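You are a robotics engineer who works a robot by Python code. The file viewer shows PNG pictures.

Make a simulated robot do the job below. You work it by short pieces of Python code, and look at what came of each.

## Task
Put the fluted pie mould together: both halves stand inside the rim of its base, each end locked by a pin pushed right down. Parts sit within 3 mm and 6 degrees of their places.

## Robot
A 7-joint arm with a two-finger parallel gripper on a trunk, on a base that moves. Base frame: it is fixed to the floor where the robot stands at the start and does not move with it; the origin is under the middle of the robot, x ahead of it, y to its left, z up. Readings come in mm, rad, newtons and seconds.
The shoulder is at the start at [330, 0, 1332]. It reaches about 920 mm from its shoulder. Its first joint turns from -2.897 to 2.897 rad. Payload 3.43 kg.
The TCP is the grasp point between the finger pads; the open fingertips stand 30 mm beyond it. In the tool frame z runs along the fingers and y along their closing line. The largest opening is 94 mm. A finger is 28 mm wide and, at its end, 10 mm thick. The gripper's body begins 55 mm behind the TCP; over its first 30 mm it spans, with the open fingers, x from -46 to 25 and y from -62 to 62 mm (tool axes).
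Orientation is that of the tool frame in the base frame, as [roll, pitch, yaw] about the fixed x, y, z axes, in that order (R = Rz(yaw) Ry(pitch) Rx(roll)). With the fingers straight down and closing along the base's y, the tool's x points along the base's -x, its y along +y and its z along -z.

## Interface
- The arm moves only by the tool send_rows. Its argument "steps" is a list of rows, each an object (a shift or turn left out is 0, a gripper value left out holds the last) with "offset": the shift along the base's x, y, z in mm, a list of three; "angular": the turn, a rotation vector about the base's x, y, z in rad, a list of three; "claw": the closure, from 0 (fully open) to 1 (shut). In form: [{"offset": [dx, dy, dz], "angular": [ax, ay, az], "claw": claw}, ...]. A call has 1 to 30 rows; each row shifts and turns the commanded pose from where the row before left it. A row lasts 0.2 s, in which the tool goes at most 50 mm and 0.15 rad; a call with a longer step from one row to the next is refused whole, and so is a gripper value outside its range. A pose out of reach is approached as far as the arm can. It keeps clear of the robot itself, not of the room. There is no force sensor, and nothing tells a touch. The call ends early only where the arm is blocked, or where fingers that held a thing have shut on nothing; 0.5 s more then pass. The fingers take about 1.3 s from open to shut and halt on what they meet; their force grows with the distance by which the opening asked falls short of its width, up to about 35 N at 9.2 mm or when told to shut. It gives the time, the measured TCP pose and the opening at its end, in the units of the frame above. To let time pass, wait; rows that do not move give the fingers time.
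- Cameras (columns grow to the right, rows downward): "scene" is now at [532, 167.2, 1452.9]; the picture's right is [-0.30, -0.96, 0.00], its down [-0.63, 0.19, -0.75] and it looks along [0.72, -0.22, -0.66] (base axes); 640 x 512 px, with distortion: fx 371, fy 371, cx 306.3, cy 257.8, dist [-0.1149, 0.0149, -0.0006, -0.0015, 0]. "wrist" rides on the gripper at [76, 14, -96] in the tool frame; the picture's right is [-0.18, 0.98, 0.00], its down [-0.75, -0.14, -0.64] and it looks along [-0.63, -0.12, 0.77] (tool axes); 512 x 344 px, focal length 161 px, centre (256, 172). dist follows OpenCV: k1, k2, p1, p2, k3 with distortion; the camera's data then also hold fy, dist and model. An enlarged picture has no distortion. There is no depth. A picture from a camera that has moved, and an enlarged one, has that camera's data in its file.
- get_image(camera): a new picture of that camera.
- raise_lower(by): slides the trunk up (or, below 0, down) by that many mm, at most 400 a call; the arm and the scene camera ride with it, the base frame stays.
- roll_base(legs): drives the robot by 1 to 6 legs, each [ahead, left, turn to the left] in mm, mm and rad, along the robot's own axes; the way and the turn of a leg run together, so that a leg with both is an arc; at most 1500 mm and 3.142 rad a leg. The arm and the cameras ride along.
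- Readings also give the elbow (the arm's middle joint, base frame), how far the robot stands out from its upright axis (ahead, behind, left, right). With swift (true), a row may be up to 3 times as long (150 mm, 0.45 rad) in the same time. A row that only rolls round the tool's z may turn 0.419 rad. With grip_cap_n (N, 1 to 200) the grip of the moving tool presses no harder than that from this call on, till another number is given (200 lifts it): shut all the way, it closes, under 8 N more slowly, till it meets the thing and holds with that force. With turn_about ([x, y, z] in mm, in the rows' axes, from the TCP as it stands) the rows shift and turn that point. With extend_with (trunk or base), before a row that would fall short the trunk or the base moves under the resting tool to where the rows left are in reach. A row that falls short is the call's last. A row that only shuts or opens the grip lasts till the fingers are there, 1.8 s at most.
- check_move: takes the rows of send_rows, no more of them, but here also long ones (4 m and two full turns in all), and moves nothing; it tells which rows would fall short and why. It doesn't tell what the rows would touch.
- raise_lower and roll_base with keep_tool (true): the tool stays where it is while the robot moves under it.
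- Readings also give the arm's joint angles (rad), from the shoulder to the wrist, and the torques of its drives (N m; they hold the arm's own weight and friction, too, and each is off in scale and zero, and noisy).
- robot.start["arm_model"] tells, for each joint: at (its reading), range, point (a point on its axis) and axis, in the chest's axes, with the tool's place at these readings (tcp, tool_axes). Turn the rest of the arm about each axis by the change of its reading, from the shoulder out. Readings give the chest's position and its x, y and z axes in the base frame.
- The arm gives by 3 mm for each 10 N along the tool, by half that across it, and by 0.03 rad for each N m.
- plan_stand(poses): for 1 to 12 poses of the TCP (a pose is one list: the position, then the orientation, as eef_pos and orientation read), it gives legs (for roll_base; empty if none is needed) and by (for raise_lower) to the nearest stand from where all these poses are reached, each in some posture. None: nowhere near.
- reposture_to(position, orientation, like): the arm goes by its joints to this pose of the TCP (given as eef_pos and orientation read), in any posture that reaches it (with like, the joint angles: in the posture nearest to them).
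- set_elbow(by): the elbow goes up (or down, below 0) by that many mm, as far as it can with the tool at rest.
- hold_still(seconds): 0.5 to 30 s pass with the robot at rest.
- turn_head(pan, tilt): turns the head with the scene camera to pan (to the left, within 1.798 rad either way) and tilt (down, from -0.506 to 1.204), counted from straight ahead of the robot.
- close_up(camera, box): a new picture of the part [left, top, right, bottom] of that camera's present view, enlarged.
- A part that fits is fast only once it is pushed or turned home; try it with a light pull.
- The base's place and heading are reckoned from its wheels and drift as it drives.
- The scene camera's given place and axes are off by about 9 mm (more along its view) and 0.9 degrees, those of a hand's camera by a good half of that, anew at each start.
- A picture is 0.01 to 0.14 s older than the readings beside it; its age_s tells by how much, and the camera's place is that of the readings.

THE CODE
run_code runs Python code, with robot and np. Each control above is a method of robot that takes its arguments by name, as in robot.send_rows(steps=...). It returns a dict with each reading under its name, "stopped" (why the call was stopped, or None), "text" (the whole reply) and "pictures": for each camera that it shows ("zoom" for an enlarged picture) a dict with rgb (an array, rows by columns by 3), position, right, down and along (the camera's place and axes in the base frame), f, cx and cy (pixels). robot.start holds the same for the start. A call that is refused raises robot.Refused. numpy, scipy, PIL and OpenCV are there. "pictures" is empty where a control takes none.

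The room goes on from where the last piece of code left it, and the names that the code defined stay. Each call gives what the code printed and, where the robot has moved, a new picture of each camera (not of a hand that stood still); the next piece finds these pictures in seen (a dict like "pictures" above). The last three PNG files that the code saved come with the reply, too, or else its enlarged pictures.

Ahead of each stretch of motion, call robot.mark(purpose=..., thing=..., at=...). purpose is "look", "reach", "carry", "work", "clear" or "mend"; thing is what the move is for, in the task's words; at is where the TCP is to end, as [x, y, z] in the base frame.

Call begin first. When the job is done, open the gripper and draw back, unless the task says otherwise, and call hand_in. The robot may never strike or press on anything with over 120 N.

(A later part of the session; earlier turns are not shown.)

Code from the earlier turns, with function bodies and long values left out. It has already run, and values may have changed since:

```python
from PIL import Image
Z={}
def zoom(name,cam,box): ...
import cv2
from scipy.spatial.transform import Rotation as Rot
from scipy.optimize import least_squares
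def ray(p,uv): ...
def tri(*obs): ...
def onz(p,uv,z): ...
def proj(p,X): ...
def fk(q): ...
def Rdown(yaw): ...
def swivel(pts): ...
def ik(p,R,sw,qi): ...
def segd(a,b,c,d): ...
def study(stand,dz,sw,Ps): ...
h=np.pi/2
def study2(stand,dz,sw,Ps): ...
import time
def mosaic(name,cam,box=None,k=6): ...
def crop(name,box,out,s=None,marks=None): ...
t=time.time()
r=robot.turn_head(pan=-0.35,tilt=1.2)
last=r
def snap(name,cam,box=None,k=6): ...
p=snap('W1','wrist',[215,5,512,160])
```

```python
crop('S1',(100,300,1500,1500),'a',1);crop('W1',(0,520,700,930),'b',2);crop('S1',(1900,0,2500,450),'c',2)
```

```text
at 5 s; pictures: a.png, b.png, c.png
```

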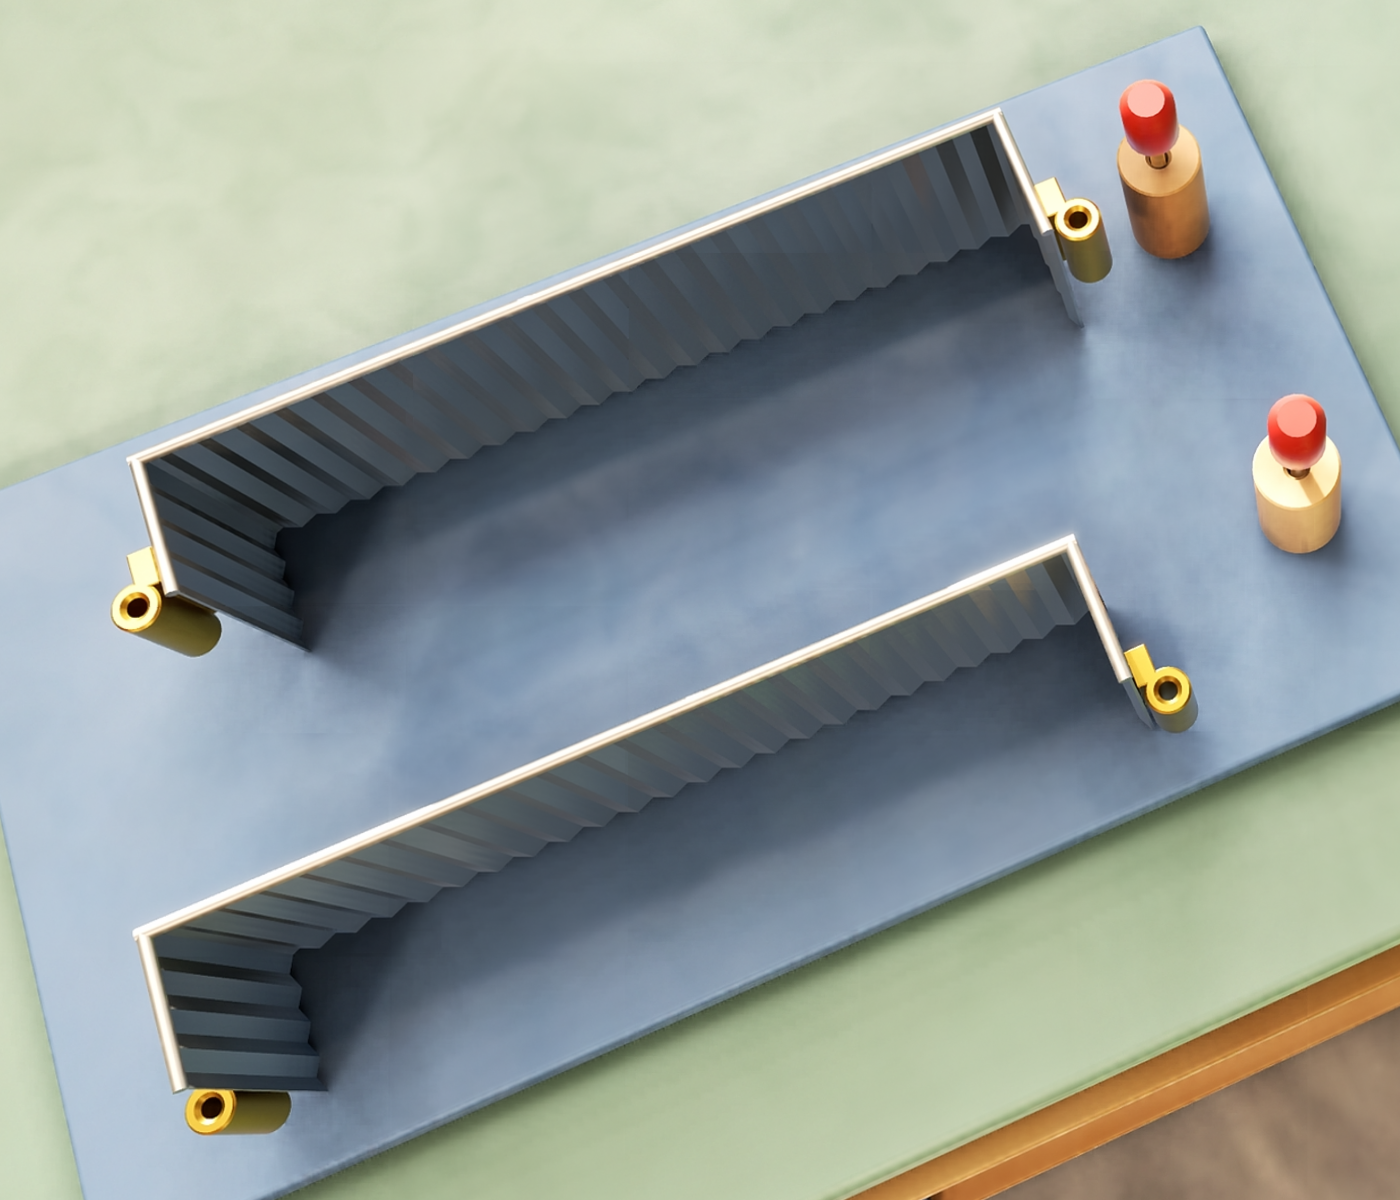

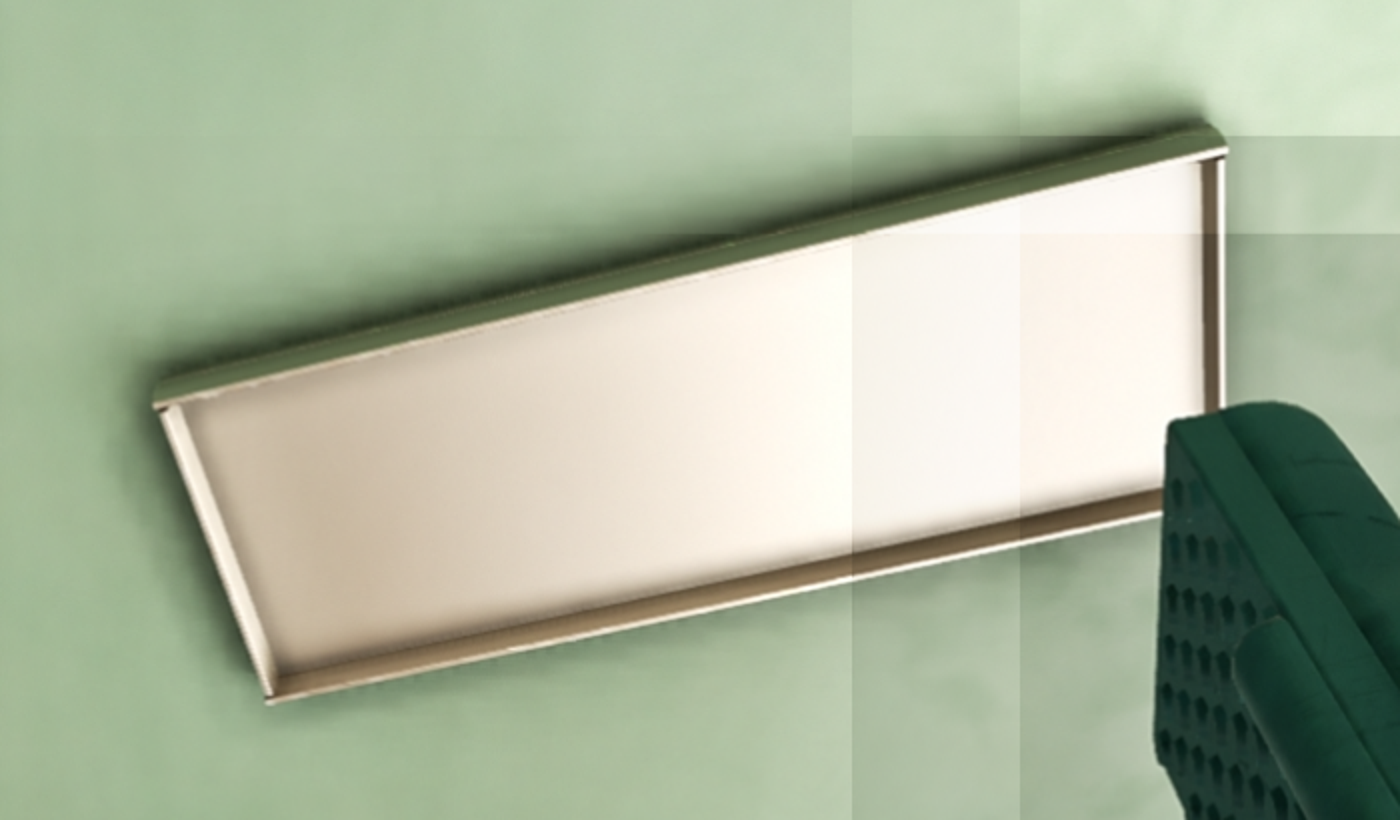

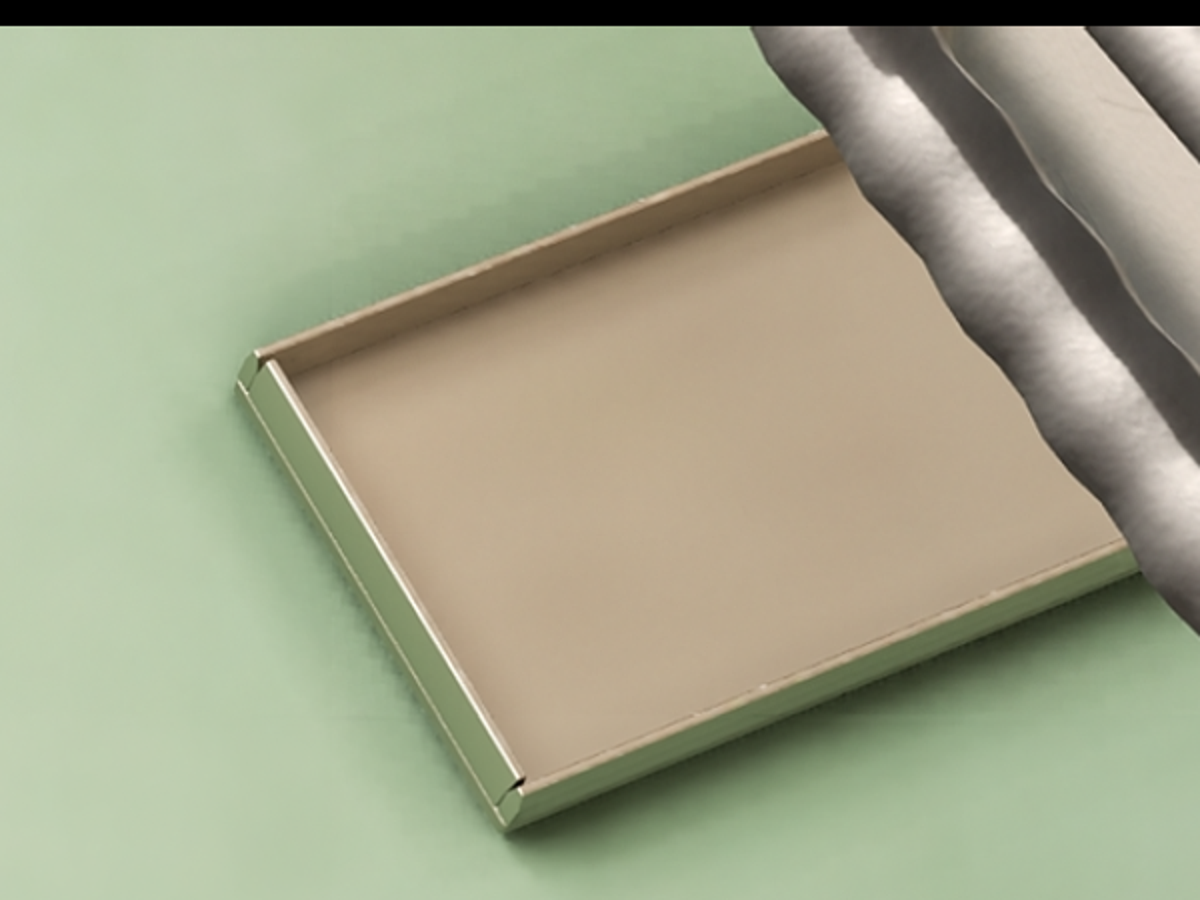

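```python
crop('W1',(1080,0,1781,800),'a',1.5);crop('W0',(500,400,1000,650),'b',2);crop('W0',(1280,100,2171,650),'c',1.5)
```

```text
at 5 s; pictures: a.png, b.png, c.png
```

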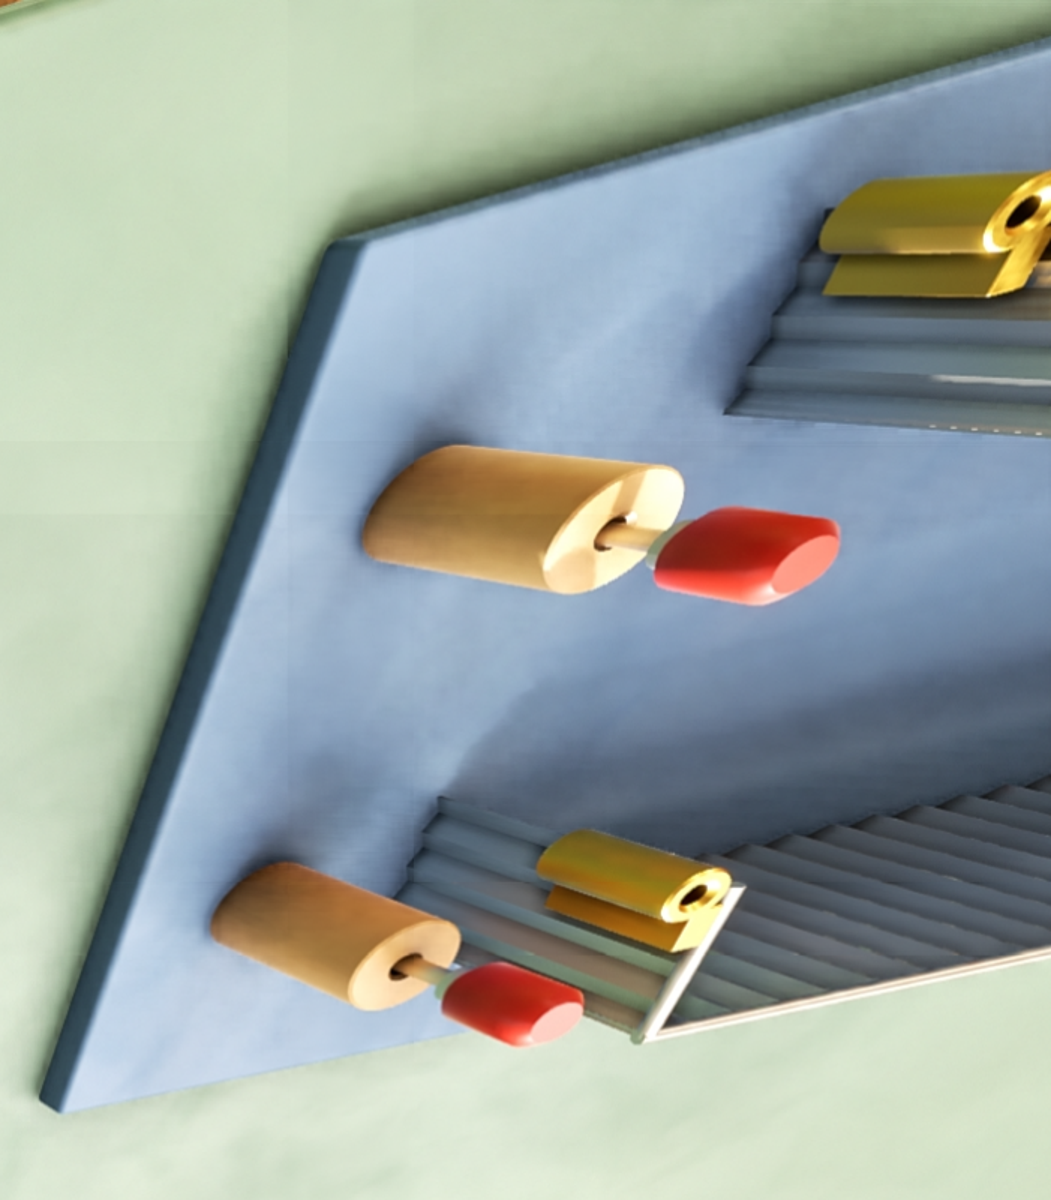

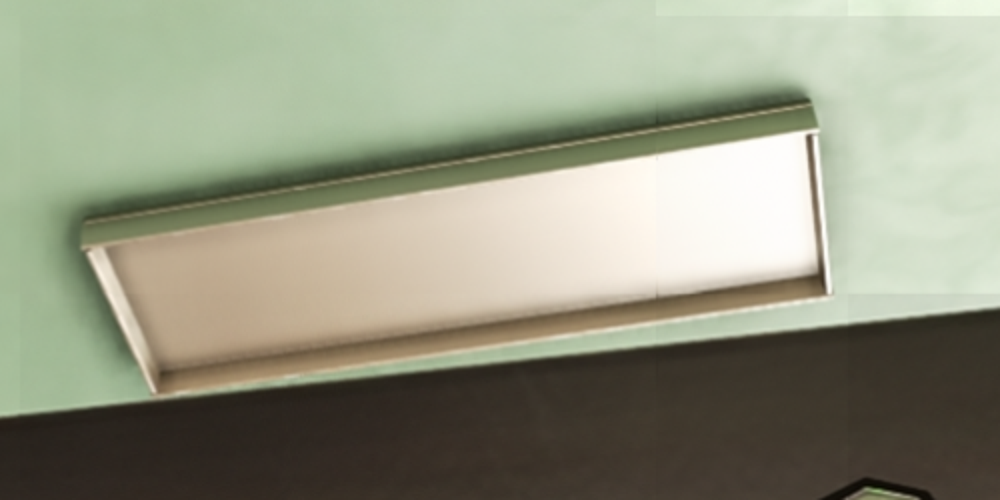

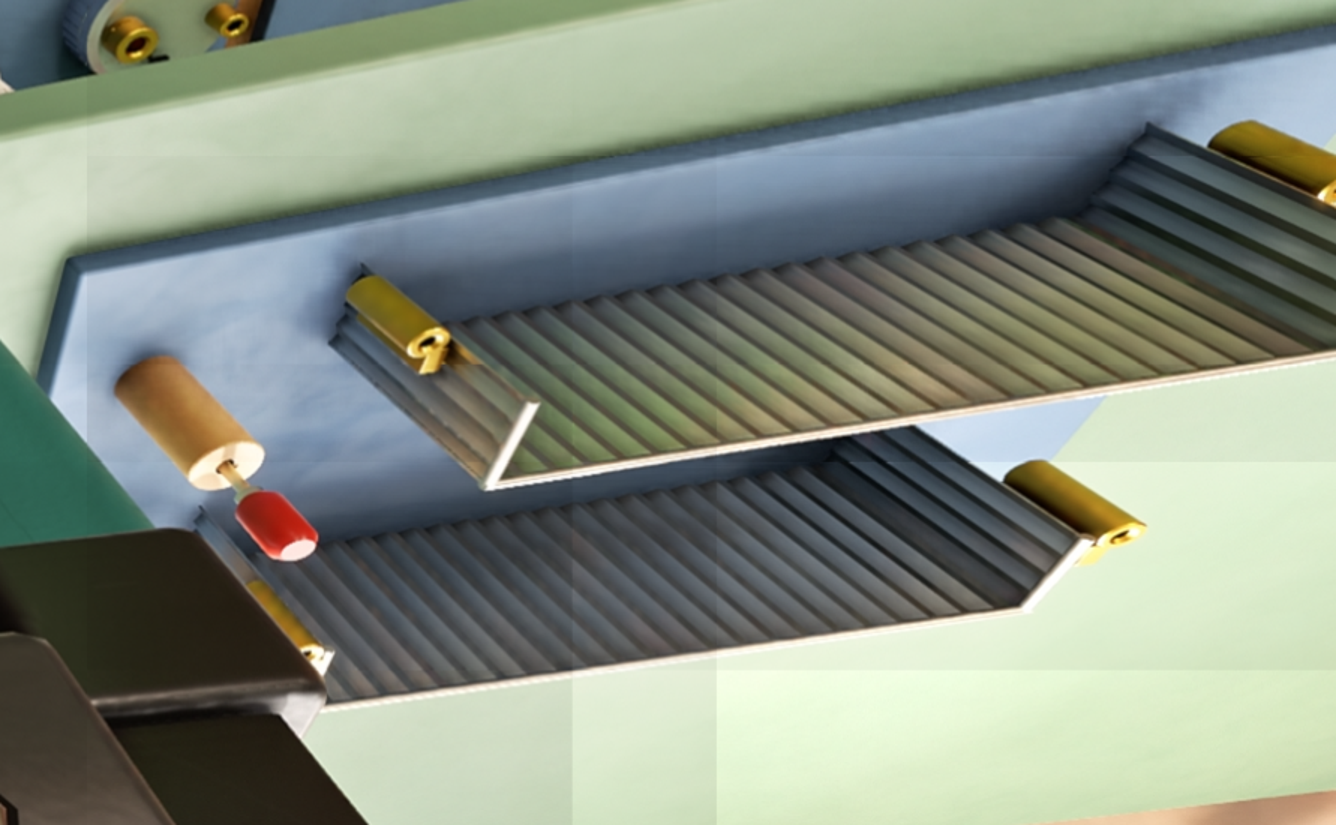

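```python
PAR={}  # name -> [value, prior mean, prior sigma]
def par(n,v,s): 
    v=np.atleast_1d(np.array(v,float));PAR[n]=[v.copy(),v.copy(),np.ones_like(v)*s]
par('heW',np.zeros(6),np.array([3,3,4,.006,.006,.006]));par('heS',np.zeros(6),np.array([5,5,8,.01,.01,.01]))
par('odo',np.zeros(3),np.array([3,3,.004]))
par('dim',[119,39,80,0.3,128,45,80],np.array([20,20,20,1,20,20,20])) # L/2,D,H,e0,K,hkA,hkB
par('ztray',785,50);par('A',[923,267,.065],np.array([50,50,1]));par('B',[1044,249,.08],np.array([50,50,1]))
par('base',[1058,-308,.045],np.array([50,50,1]));par('bdim',[122,43,785],50)
par('p1',[983,86,872],50);par('p2',[1083,94,872],50)
def halfloc(P,which,n):
    l,D,H,e0,K,ha,hb=P['dim'];s=1 if n[-1]=='L' else -1;n=n[:-1]
    return np.array({'c':(D,s*l,H),'e':(e0,s*l,H),'b':(e0,s*l,0),'cb':(D,s*l,0),'k':(0,s*K,ha if which=='A' else hb)}[n],float)
def Rz(a):return np.array([[np.cos(a),-np.sin(a),0],[np.sin(a),np.cos(a),0],[0,0,1]])
def point(P,key):
    if key in P:return P[key]
    o,n=key.split('.')
    if o in('A','B'):return Rz(P[o][2])@halfloc(P,o,n)+np.r_[P[o][:2],P['ztray']]
    if o.startswith('base'):
        l,w,z=P['bdim'];return Rz(P[o][2])@np.array([w*(1 if n[0]=='f' else -1),l*(1 if n[1]=='L' else -1),z])+np.r_[P[o][:2],0]
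    return EXTRA[o](P,n)
EXTRA={}
def camof(P,name):
    p=Z[name]
    if 'R0' not in p:
        U,_,Vt=np.linalg.svd(np.array([p['right'],p['down'],p['along']]).T);p['R0']=U@Vt
    R=p['R0'];he=P['he'+name[0]];n=P.get('n'+name,np.zeros(6))
    t=p['position']+R@he[:3]+n[:3];R=Rot.from_rotvec(n[3:]).as_matrix()@R@Rot.from_rotvec(he[3:]).as_matrix()
    if name[1:]=='0':
        Ro=Rz(P['odo'][2]);t=Ro@t+np.r_[P['odo'][:2],0];R=Ro@R
    return {'position':t,'right':R[:,0],'down':R[:,1],'along':R[:,2],'f':p['f'],'cx':p['cx'],'cy':p['cy']}
OBS={}
def obs(name,d,off=(0,0),s=1,sig=1.5):
    if 'n'+name not in PAR:par('n'+name,np.zeros(6),np.array([.5,.5,.5,.001,.001,.001])*(1 if name[0]=='W' else 2))
    for k,uv in d.items():OBS[(name,k)]=((np.array(uv,float)+.5)/s-.5+off,sig)
def cur():return {k:v[0] for k,v in PAR.items()}
def solve(show=True):
    ks=list(PAR);idx=np.cumsum([0]+[len(PAR[k][0]) for k in ks])
    mu=np.concatenate([PAR[k][1] for k in ks]);sg=np.concatenate([PAR[k][2] for k in ks])
    def un(x):
        x=mu+sg*x;return {k:x[idx[i]:idx[i+1]] for i,k in enumerate(ks)}
    def f(x):
        P=un(x);C={n:camof(P,n) for n in set(a for a,b in OBS)};X={k:point(P,k) for k in set(b for a,b in OBS)}
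        return np.r_[np.concatenate([(proj(C[n],X[k])-uv)/s for (n,k),(uv,s) in OBS.items()]),x]
    x0=(np.concatenate([PAR[k][0] for k in ks])-mu)/sg
    s=least_squares(f,x0,method='lm');P=un(s.x);sd=np.sqrt(np.diag(np.linalg.inv(s.jac.T@s.jac)))*sg
    for i,k in enumerate(ks):
        PAR[k][0]=P[k]
        if show:print(k,np.round(P[k],4).tolist(),'+-',np.round(sd[idx[i]:idx[i+1]],3).tolist() if k[0]!='n' else '')
    res=s.fun[:2*len(OBS)].reshape(-1,2);print('rms',np.sqrt((res**2).mean()))
    for (k,v),r_ in zip(OBS.items(),res):
        if np.abs(r_).max()>2:print('  big',k,r_*v[1])
obs('S0',{'A.cL':(198,638),'A.eL':(197,756),'A.cR':(1001,394),'A.eR':(1032,490),'A.bL':(290,880),'A.bR':(1059,621),'A.kL':(205,823),'A.kR':(1069,540),'B.cL':(283,308),'B.eL':(286,398),'B.cR':(987,111),'B.eR':(1014,186),'B.bL':(362,531),'B.bR':(1038,323),'B.kL':(256,404),'B.kR':(1039,177),'p1':(1190,302),'p2':(1101,94)})
obs('S1',{'A.cL':(142,936),'A.eL':(179,1088),'A.cR':(1071,541),'A.eR':(1125,679),'A.bL':(327,1089),'A.bR':(1152,727),'A.kL':(210,1108),'A.kR':(1168,690),'B.cL':(135,461),'B.eL':(170,594),'B.cR':(997,116),'B.eR':(1044,230),'B.bL':(308,651),'B.bR':(1082,325),'B.kL':(136,607),'B.kR':(1077,218),'p1':(1296,417),'p2':(1146,99)},(100,300))
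obs('S1',{'base.fL':(264,350),'base.nL':(526,785)},(1900,0),2)
obs('W1',{'base.nR':(160,406),'base.nL':(1222,151),'base.fR':(270,702)},(0,520),2)
obs('W1',{'A.kR':(1025,212),'A.cbR':(727,412),'B.bR':(441,797),'B.kR':(697,895),'B.eR':(737,888),'B.cR':(646,1037),'p1':(806,563),'p2':(555,1021)},(1080,0),1.5)
obs('W0',{'base.nR':(87,250),'base.nL':(815,131),'base.fR':(154,394),'base.fL':(829,295)},(500,400),2)
obs('W0',{'A.kR':(428,343),'A.bR':(362,265),'A.cbR':(331,342),'A.eR':(532,404),'A.cR':(489,485),'A.bL':(1148,124),'B.bR':(201,507),'B.cL':(1025,607),'B.eL':(1085,541),'B.kL':(1122,535),'p1':(298,549)},(1280,100),1.5)
solve()
```

```text
heW [2.178, -0.5915, 2.1616, -0.0038, 0.0, -0.0008] +- [2.728, 2.349, 3.119, 0.002, 0.003, 0.003]
heS [5.8825, -7.5929, -6.1823, -0.0097, -0.0043, 0.0027] +- [3.534, 2.547, 3.187, 0.002, 0.003, 0.004]
odo [-1.6823, 0.7913, 0.0011] +- [2.193, 1.812, 0.002]
dim [119.8806, 38.3491, 78.8943, 0.6737, 128.6362, 45.8101, 79.8854] +- [0.915, 0.358, 0.653, 0.189, 0.988, 0.525, 0.707]
ztray [786.5032] +- [4.892]
A [919.4418, 268.9878, 0.0631] +- [3.002, 4.204, 0.004]
B [1040.2962, 251.3998, 0.0735] +- [3.49, 4.142, 0.004]
base [1067.8853, -304.1994, 0.0568] +- [3.558, 3.042, 0.005]
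bdim [124.0665, 42.7901, 784.4712] +- [1.037, 0.432, 4.96]
p1 [973.0336, 87.2359, 877.7707] +- [2.998, 3.292, 4.323]
p2 [1071.5808, 95.3066, 877.4842] +- [3.475, 3.383, 4.37]
nS0 [-0.3763, -0.3693, 0.5021, 0.0001, 0.0003, -0.001] +- 
nS1 [0.302, 0.1331, -0.3607, 0.0006, -0.0002, 0.0009] +- 
nW1 [-0.0269, -0.0563, -0.2545, -0.0003, 0.0004, -0.0001] +- 
nW0 [0.0474, 0.1144, 0.2179, 0.0002, -0.0005, 0.0002] +- 
rms 0.5716295843194397
  big ('S0', 'A.bR') [-3.09  1.64]
at 5 s; pictures: none, as the robot has not moved
```

```python
def Rof(r):return Rot.from_euler('xyz',r['orientation']).as_matrix()
CLAW=[0.0]
def plan(p1,R1=None,via=(),claw=None,vmax=44,wmax=0.135,rspan=(0,1),cspan=(0,1),nmin=1):
    p0=np.array(last['eef_pos'],float);R0=Rof(last)
    cp=np.array([p0,*via,p1],float);t=np.linspace(0,1,400)
    from scipy.interpolate import BSpline
    k=min(2,len(cp)-1);kn=np.r_[[0]*k,np.linspace(0,1,len(cp)-k+1),[1]*k]
    C=BSpline(kn,cp,k)(t);s=np.r_[0,np.cumsum(np.linalg.norm(np.diff(C,axis=0),axis=1))];L=s[-1];s=s/L if L>1e-9 else t
    rv=np.zeros(3) if R1 is None else Rot.from_matrix(R1@R0.T).as_rotvec()
    for n in range(nmin,90):
        i=np.arange(n)+.5;w=np.minimum(1,np.minimum(i,n-i)/2.5);u=np.r_[0,np.cumsum(w)]/w.sum()
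        Pp=np.array([np.interp(u,s,C[:,j]) for j in range(3)]).T
        a=np.clip((u-rspan[0])/(rspan[1]-rspan[0]),0,1)
        if np.linalg.norm(np.diff(Pp,axis=0),axis=1).max()<=vmax and np.diff(a).max()*np.linalg.norm(rv)<=wmax:break
    c=np.clip((u-cspan[0])/(cspan[1]-cspan[0]),0,1);rows=[]
    for j in range(n):
        row={'offset':(Pp[j+1]-Pp[j]).tolist(),'angular':(rv*(a[j+1]-a[j])).tolist()}
        if claw is not None:row['claw']=float(CLAW[0]+(claw-CLAW[0])*c[j+1])
        rows.append(row)
    return rows
def go(rows,**kw):
    global last
    for i in range(0,len(rows),30):
        last=robot.send_rows(steps=rows[i:i+30],**kw)
        if last['stopped']:break
    for r_ in rows:
        if 'claw' in r_:CLAW[0]=r_['claw']
    print(len(rows),'rows; stopped:',last['stopped'])
    for k in('clock','eef_pos','orientation','gripper_width','joint angles','joint torques','elbow','chest position'):print(' ',k,np.array(last[k]).tolist())
P=cur();ya=P['A'][2]
gA=Rz(ya)@np.array([P['dim'][1],-25,0])+np.r_[P['A'][:2],870]
rows=plan(gA+[0,0,95],Rdown(-h+ya),via=[gA+[0,-40,200]],claw=0.35)
print(gA,len(rows),robot.check_move(steps=rows)['text'])
robot.mark(purpose='reach',thing='mould half with the low knuckles',at=gA.tolist())
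go(rows)
```

```text
[959.29 246.45 870.  ] 17 every row is in reach
17 rows; stopped: None
  clock 8.7
  eef_pos [958.4, 246.8, 965.1]
  orientation [3.14, -0.002, -1.507]
  gripper_width 60.5
  joint angles [-1.681, 1.265, 1.735, 1.756, -1.241, -1.475, -1.752]
  joint torques [0.25, 17.31, -9.56, 3.07, -1.11, -0.04, -0.09]
  elbow [637.4, 314.6, 1215.0]
  chest position [638.9, -39.6, 1332.3]
at 9 s; pictures: scene, wrist
```

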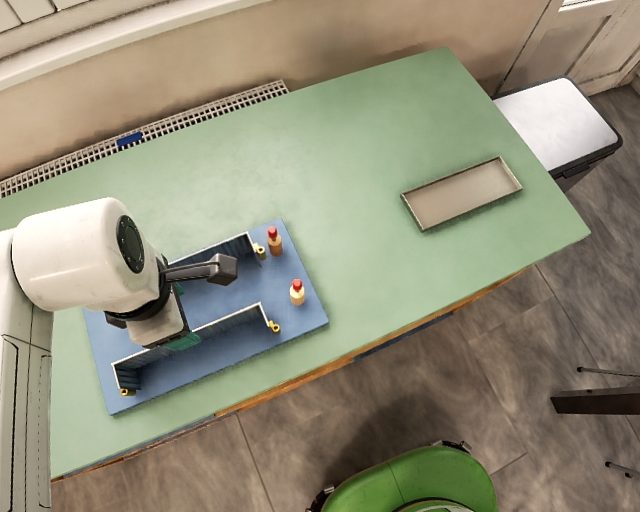

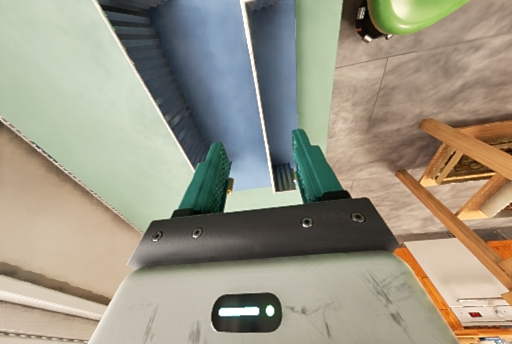

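```python
p=snap('W2','wrist',[90,0,340,205]);print(p['rgb'].shape)
p=snap('S2','scene',[100,150,530,400]);print(p['rgb'].shape,p['position'],p['cx'],p['cy'])
crop('W2',(0,0,1500,1230),'a',1);crop('S2',(1750,0,2750,650),'b',1.4);crop('S2',(100,500,1400,1550),'c',1)
P=cur()
for k in ['A.cR','A.cL','A.cbR','A.cbL','A.bL','B.cR','B.bR','B.kL']:print(k,proj(camof(P,'W2'),point(P,k)))
```

```text
(1230, 1499, 3)
(1617, 2742, 3) [ 809.2  135.  1414.8] 1305.298429319372 696.335034524167
A.cR [845.36  57.69]
A.cL [1072.08 1175.16]
A.cbR [890.39 107.43]
A.cbL [1058.24 1009.65]
A.bL [1163.    994.32]
B.cR [-39.65  35.23]
B.bR [449.53  40.94]
B.kL [ 797.6  1174.91]
at 9 s; pictures: a.png, b.png, c.png
```

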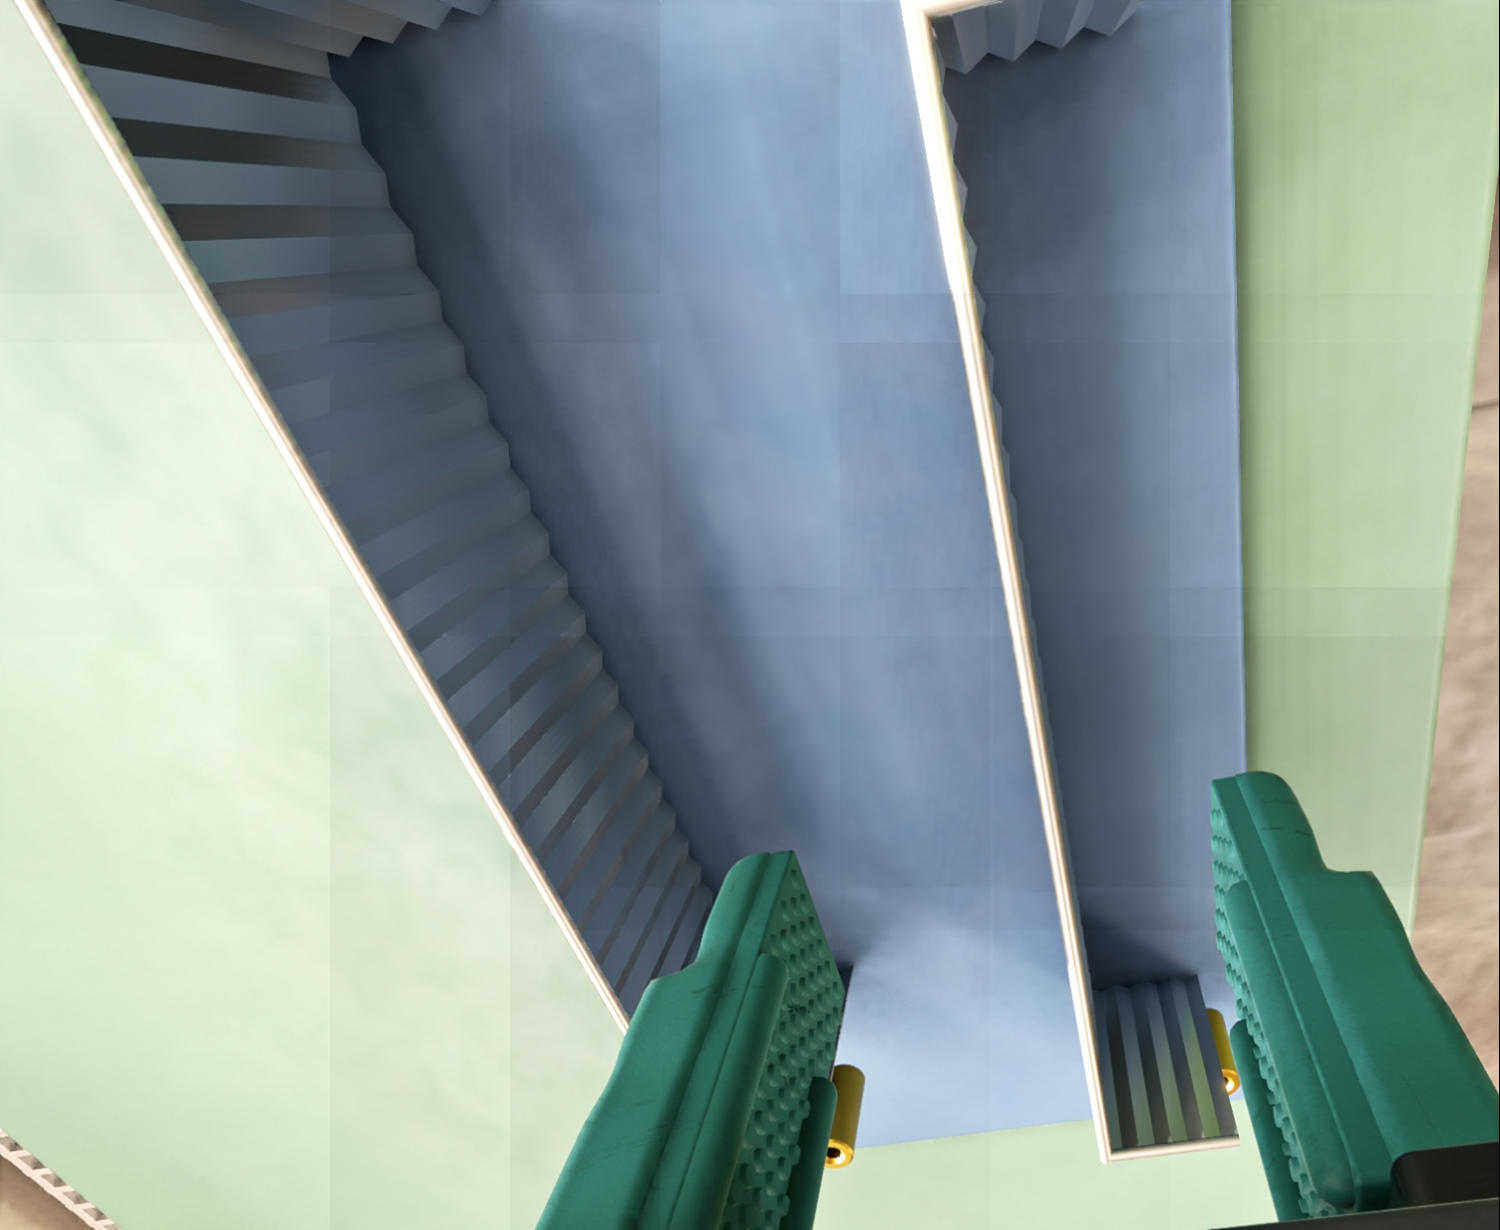

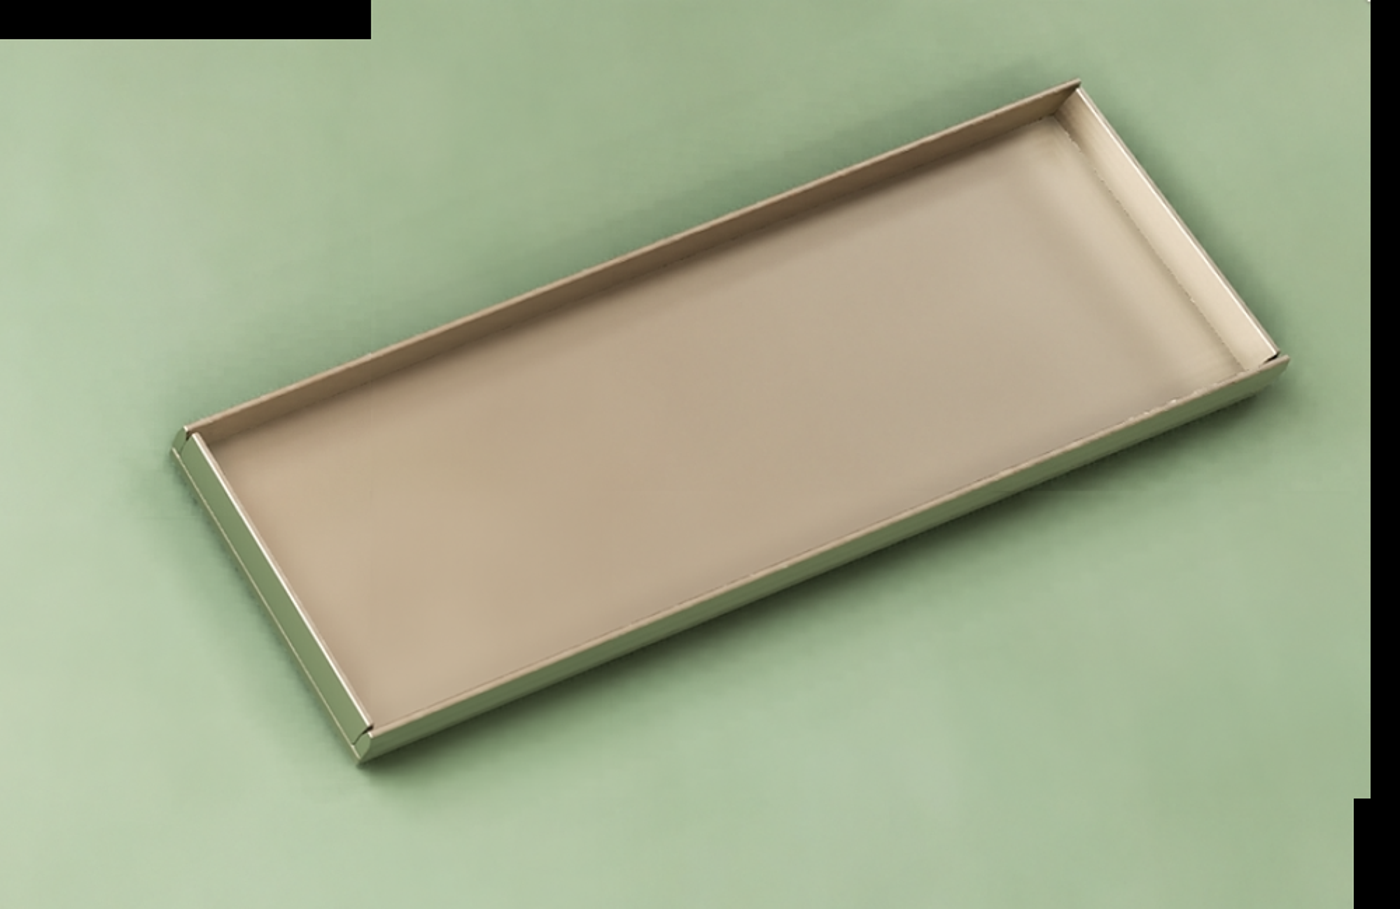

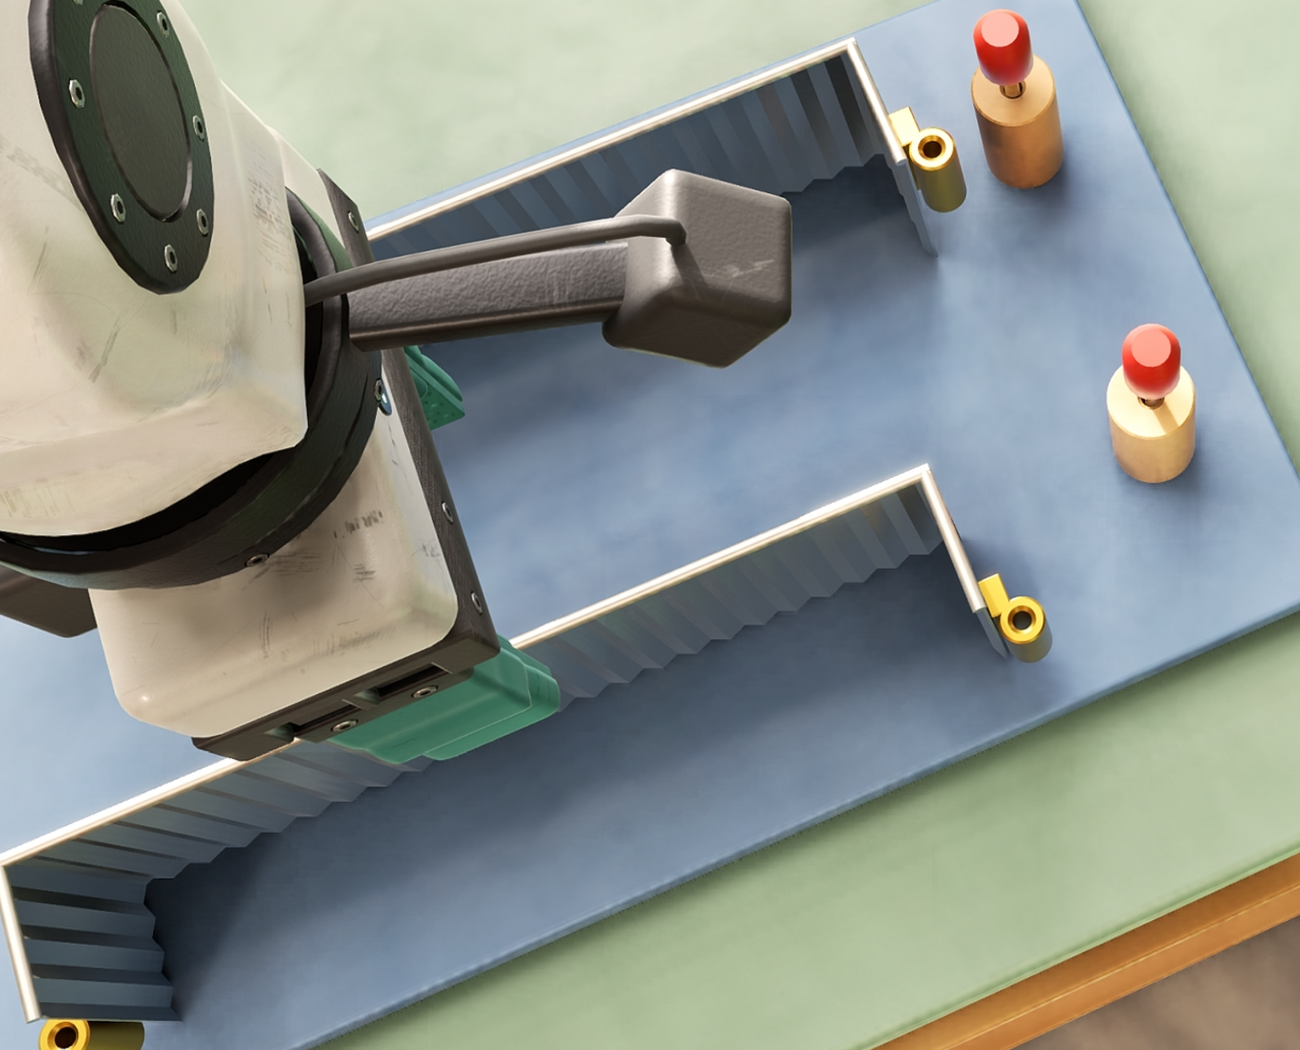

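```python
for n in('W1','W2'):
    p=Z[n];l=p['last'];R=Rof(l);camof(cur(),n)
    print(n,R.T@(p['position']-l['eef_pos']),np.round(R.T@p['R0'],4).tolist())
crop('W2',(700,820,950,1230),'a',2.5);crop('W2',(1050,740,1350,1200),'b',2.5);crop('W2',(860,0,1200,160),'c',3)
```

```text
W1 [ 75.19  14.29 -96.51] [[-0.1846, -0.7529, -0.6317], [0.9828, -0.1422, -0.1177], [-0.0012, -0.6426, 0.7662]]
W2 [ 75.73  14.5  -95.33] [[-0.1848, -0.7532, -0.6313], [0.9828, -0.1431, -0.117], [-0.0022, -0.642, 0.7667]]
at 9 s; pictures: a.png, b.png, c.png
```

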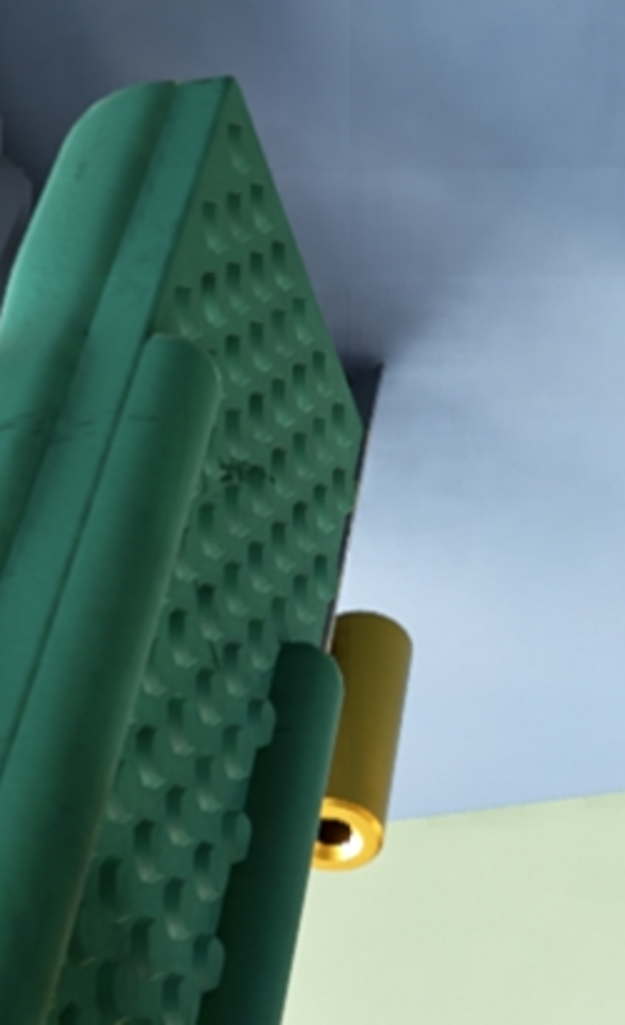

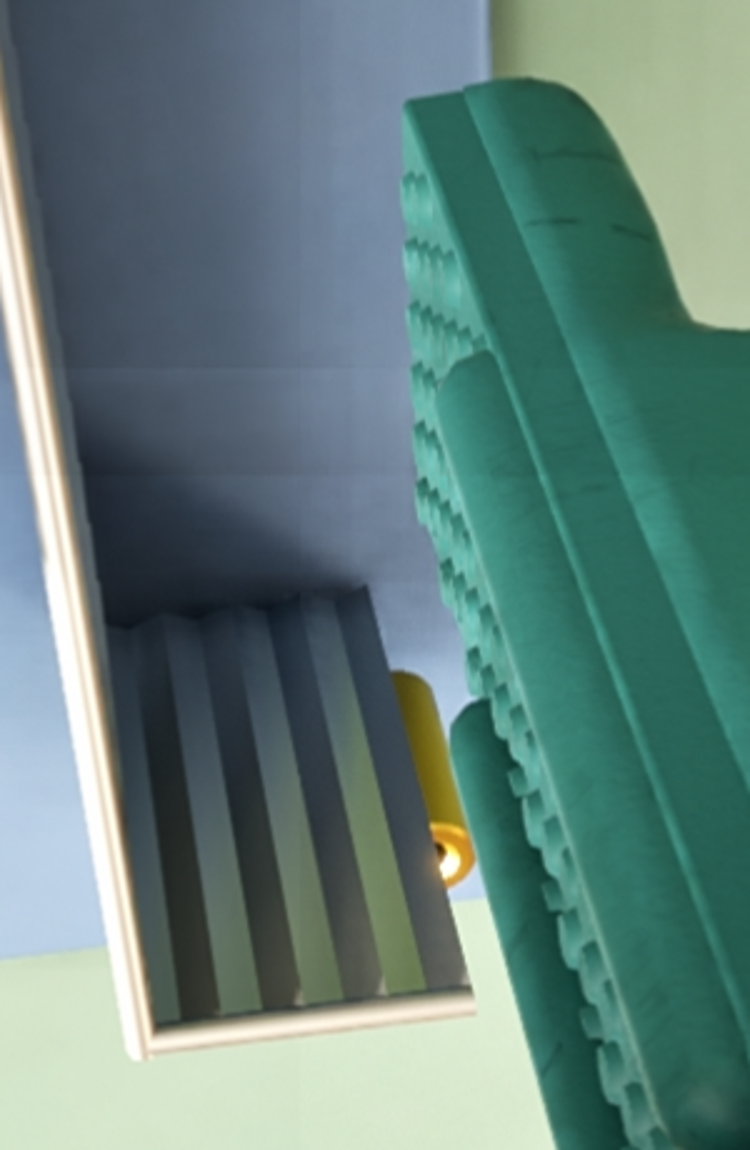

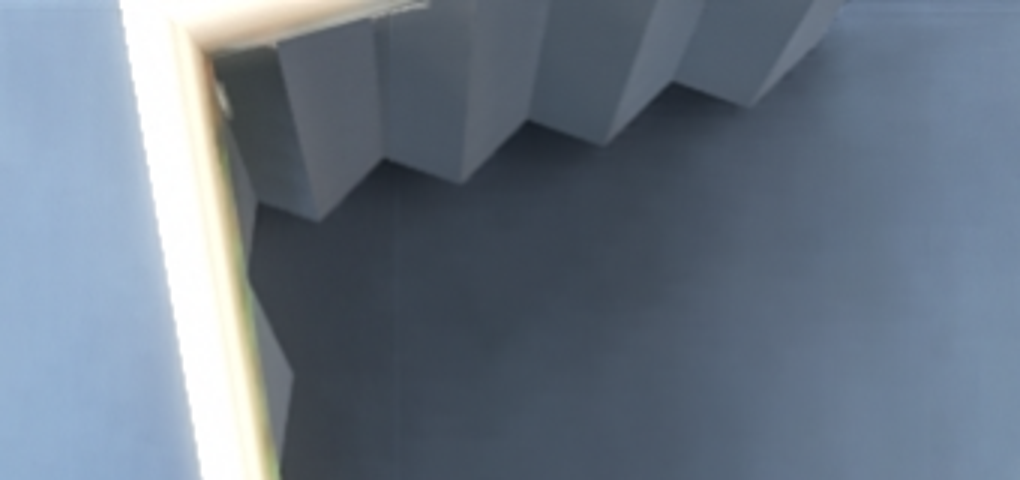

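```python
tHE=np.array([75.6,14.2,-95.9]);a_=np.arctan2(.1842,.9829);b_=np.arctan2(.6417,.767)
RHE=np.array([[-np.sin(a_),np.cos(a_),0],[-np.cos(a_)*np.cos(b_),-np.sin(a_)*np.cos(b_),-np.sin(b_)],[-np.cos(a_)*np.sin(b_),-np.sin(a_)*np.sin(b_),np.cos(b_)]]).T
def toolof(P,name):
    p=Z[name]
    if 'R0' not in p:camof(P,name)
    n=P.get('n'+name,np.zeros(6));R=Rot.from_rotvec(n[3:]).as_matrix()@p['R0']@RHE.T
    return p['position']+n[:3]-R@tHE,R
par('fing',[14,0.5,30,0],np.array([.7,1,.7,.3]))
def fingpt(P,n):
    name,c=n.split('_');t,R=toolof(P,name);fw,fo,fz,fx=P['fing'];w=Z[name]['last']['gripper_width']
    return t+R@np.array([fx+fw*(1 if c[0]=='n' else -1),(w/2+fo)*(1 if c[1]=='+' else -1),fz])
EXTRA['F']=fingpt
obs('W2',{'F.W2_n-':(232,76),'F.W2_f-':(363,428),'B.bL':(382,365),'B.kL':(338,834)},(700,820),2.5)
obs('W2',{'F.W2_n+':(404,101),'A.bL':(367,586),'A.cL':(139,1040),'A.eL':(473,1000),'A.kL':(437,857)},(1050,740),2.5)
obs('W2',{'A.cR':(166,22)},(860,0),3)
obs('W1',{'F.W1_n+':(1169,423),'F.W1_f+':(1154,758)},(0,520),2)
obs('S2',{'base.fL':(190,426),'base.nL':(375,731),'base.fR':(1075,81),'base.nR':(1281,357)},(1750,0),1.4)
obs('S2',{'A.eL':(33,1018),'A.cR':(925,471),'A.eR':(979,609),'A.bL':(181,1019),'A.kL':(64,1038),'A.kR':(1022,620),'B.cR':(850,46),'B.kR':(931,148),'p1':(1150,347),'p2':(1000,29),'F.W2_n-':(465,416)},(100,500))
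solve()
```

```text
heW [-2.0785, -1.7401, -1.7921, -0.0046, -0.0029, -0.0059] +- [0.235, 0.554, 1.19, 0.002, 0.001, 0.001]
heS [9.6272, -6.0896, -6.1943, -0.0105, 0.0018, -0.0029] +- [1.257, 1.317, 1.467, 0.002, 0.002, 0.002]
odo [-0.6466, -0.7582, 0.0017] +- [1.068, 1.538, 0.001]
dim [118.8419, 38.3468, 79.0457, 0.8088, 127.5796, 46.2358, 80.1526] +- [0.309, 0.189, 0.314, 0.153, 0.347, 0.356, 0.384]
ztray [787.7578] +- [1.62]
A [913.3254, 260.1232, 0.0678] +- [0.555, 0.834, 0.002]
B [1033.3276, 242.808, 0.0795] +- [0.636, 0.883, 0.002]
base [1062.7217, -309.9189, 0.0606] +- [1.064, 0.768, 0.002]
bdim [123.1929, 42.6208, 788.3443] +- [0.307, 0.208, 1.884]
p1 [967.5302, 80.0337, 879.4987] +- [0.556, 0.671, 1.511]
p2 [1065.4643, 88.233, 879.0148] +- [0.683, 0.751, 1.593]
nS0 [-0.371, -0.1252, 0.522, 0.0015, 0.0002, 0.0002] +- 
nS1 [0.1005, -0.3069, -0.4892, -0.0003, 0.0002, 0.0004] +- 
nW1 [0.0245, -0.025, -0.3873, -0.0002, 0.0006, -0.0001] +- 
nW0 [0.0747, 0.0103, 0.1247, 0.0008, -0.0005, -0.0] +- 
fing [13.7631, 0.3153, 30.026, -0.097] +- [0.162, 0.289, 0.677, 0.292]
nW2 [-0.0428, 0.1053, 0.2378, 0.0004, -0.0004, -0.0003] +- 
nS2 [0.064, 0.081, 0.0582, -0.001, 0.0001, 0.0001] +- 
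rms 0.7438768451017587
  big ('S0', 'A.bR') [-4.09  2.66]
  big ('W2', 'F.W2_f-') [0.44 3.62]
  big ('W2', 'A.cL') [ 3.06 -0.43]
  big ('W1', 'F.W1_f+') [-0.06 -3.48]
at 9 s; pictures: none, as the robot has not moved
```

```python
P=cur();ya=P['A'][2]
gA=Rz(ya)@np.array([P['dim'][1],-25,0])+np.r_[P['A'][:2],869]
robot.mark(purpose='reach',thing='mould half with the low knuckles',at=gA.tolist());print(gA)
go(plan(gA,Rdown(-h+ya),via=[gA+[0,0,55]],claw=0.72,vmax=28))
p=snap('W3','wrist',[170,0,360,205]);print(p['rgb'].shape)
P=cur();ks=['A.cR','A.cL','A.cbR','A.cbL','A.bL','A.bR','F.W3_n-','F.W3_n+']
def seg(a,b,n=12):return [a+(b-a)*t for t in np.linspace(0,1,n)]
C=camof(P,'W3')
crop('W3',(0,0,1140,1230),'a',1,[proj(C,point(P,k)) for k in ks]+[proj(C,X) for X in seg(point(P,'A.cR'),point(P,'A.cL'))+seg(point(P,'A.cbR'),point(P,'A.cbL'))+seg(point(P,'A.cbR'),point(P,'A.bR'),5)])
print(toolof(P,'W3'))
```

```text
[953.28 237.78 869.  ]
6 rows; stopped: None
  clock 10.6
  eef_pos [953.5, 237.9, 870.0]
  orientation [3.14, 0.0, -1.506]
  gripper_width 25.3
  joint angles [-1.676, 1.14, 1.862, 1.642, -1.105, -1.34, -1.721]
  joint torques [0.13, 17.34, -8.99, 3.79, -1.12, -0.02, -0.06]
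  elbow [641.0, 296.1, 1166.4]
  chest position [638.9, -39.7, 1332.8]
(1230, 1139, 3)
(array([953.62, 236.27, 869.35]), array([[ 0.06, -1.  , -0.  ],
       [-1.  , -0.06,  0.  ],
       [-0.  ,  0.  , -1.  ]]))
at 11 s; pictures: scene, wrist, a.png
```

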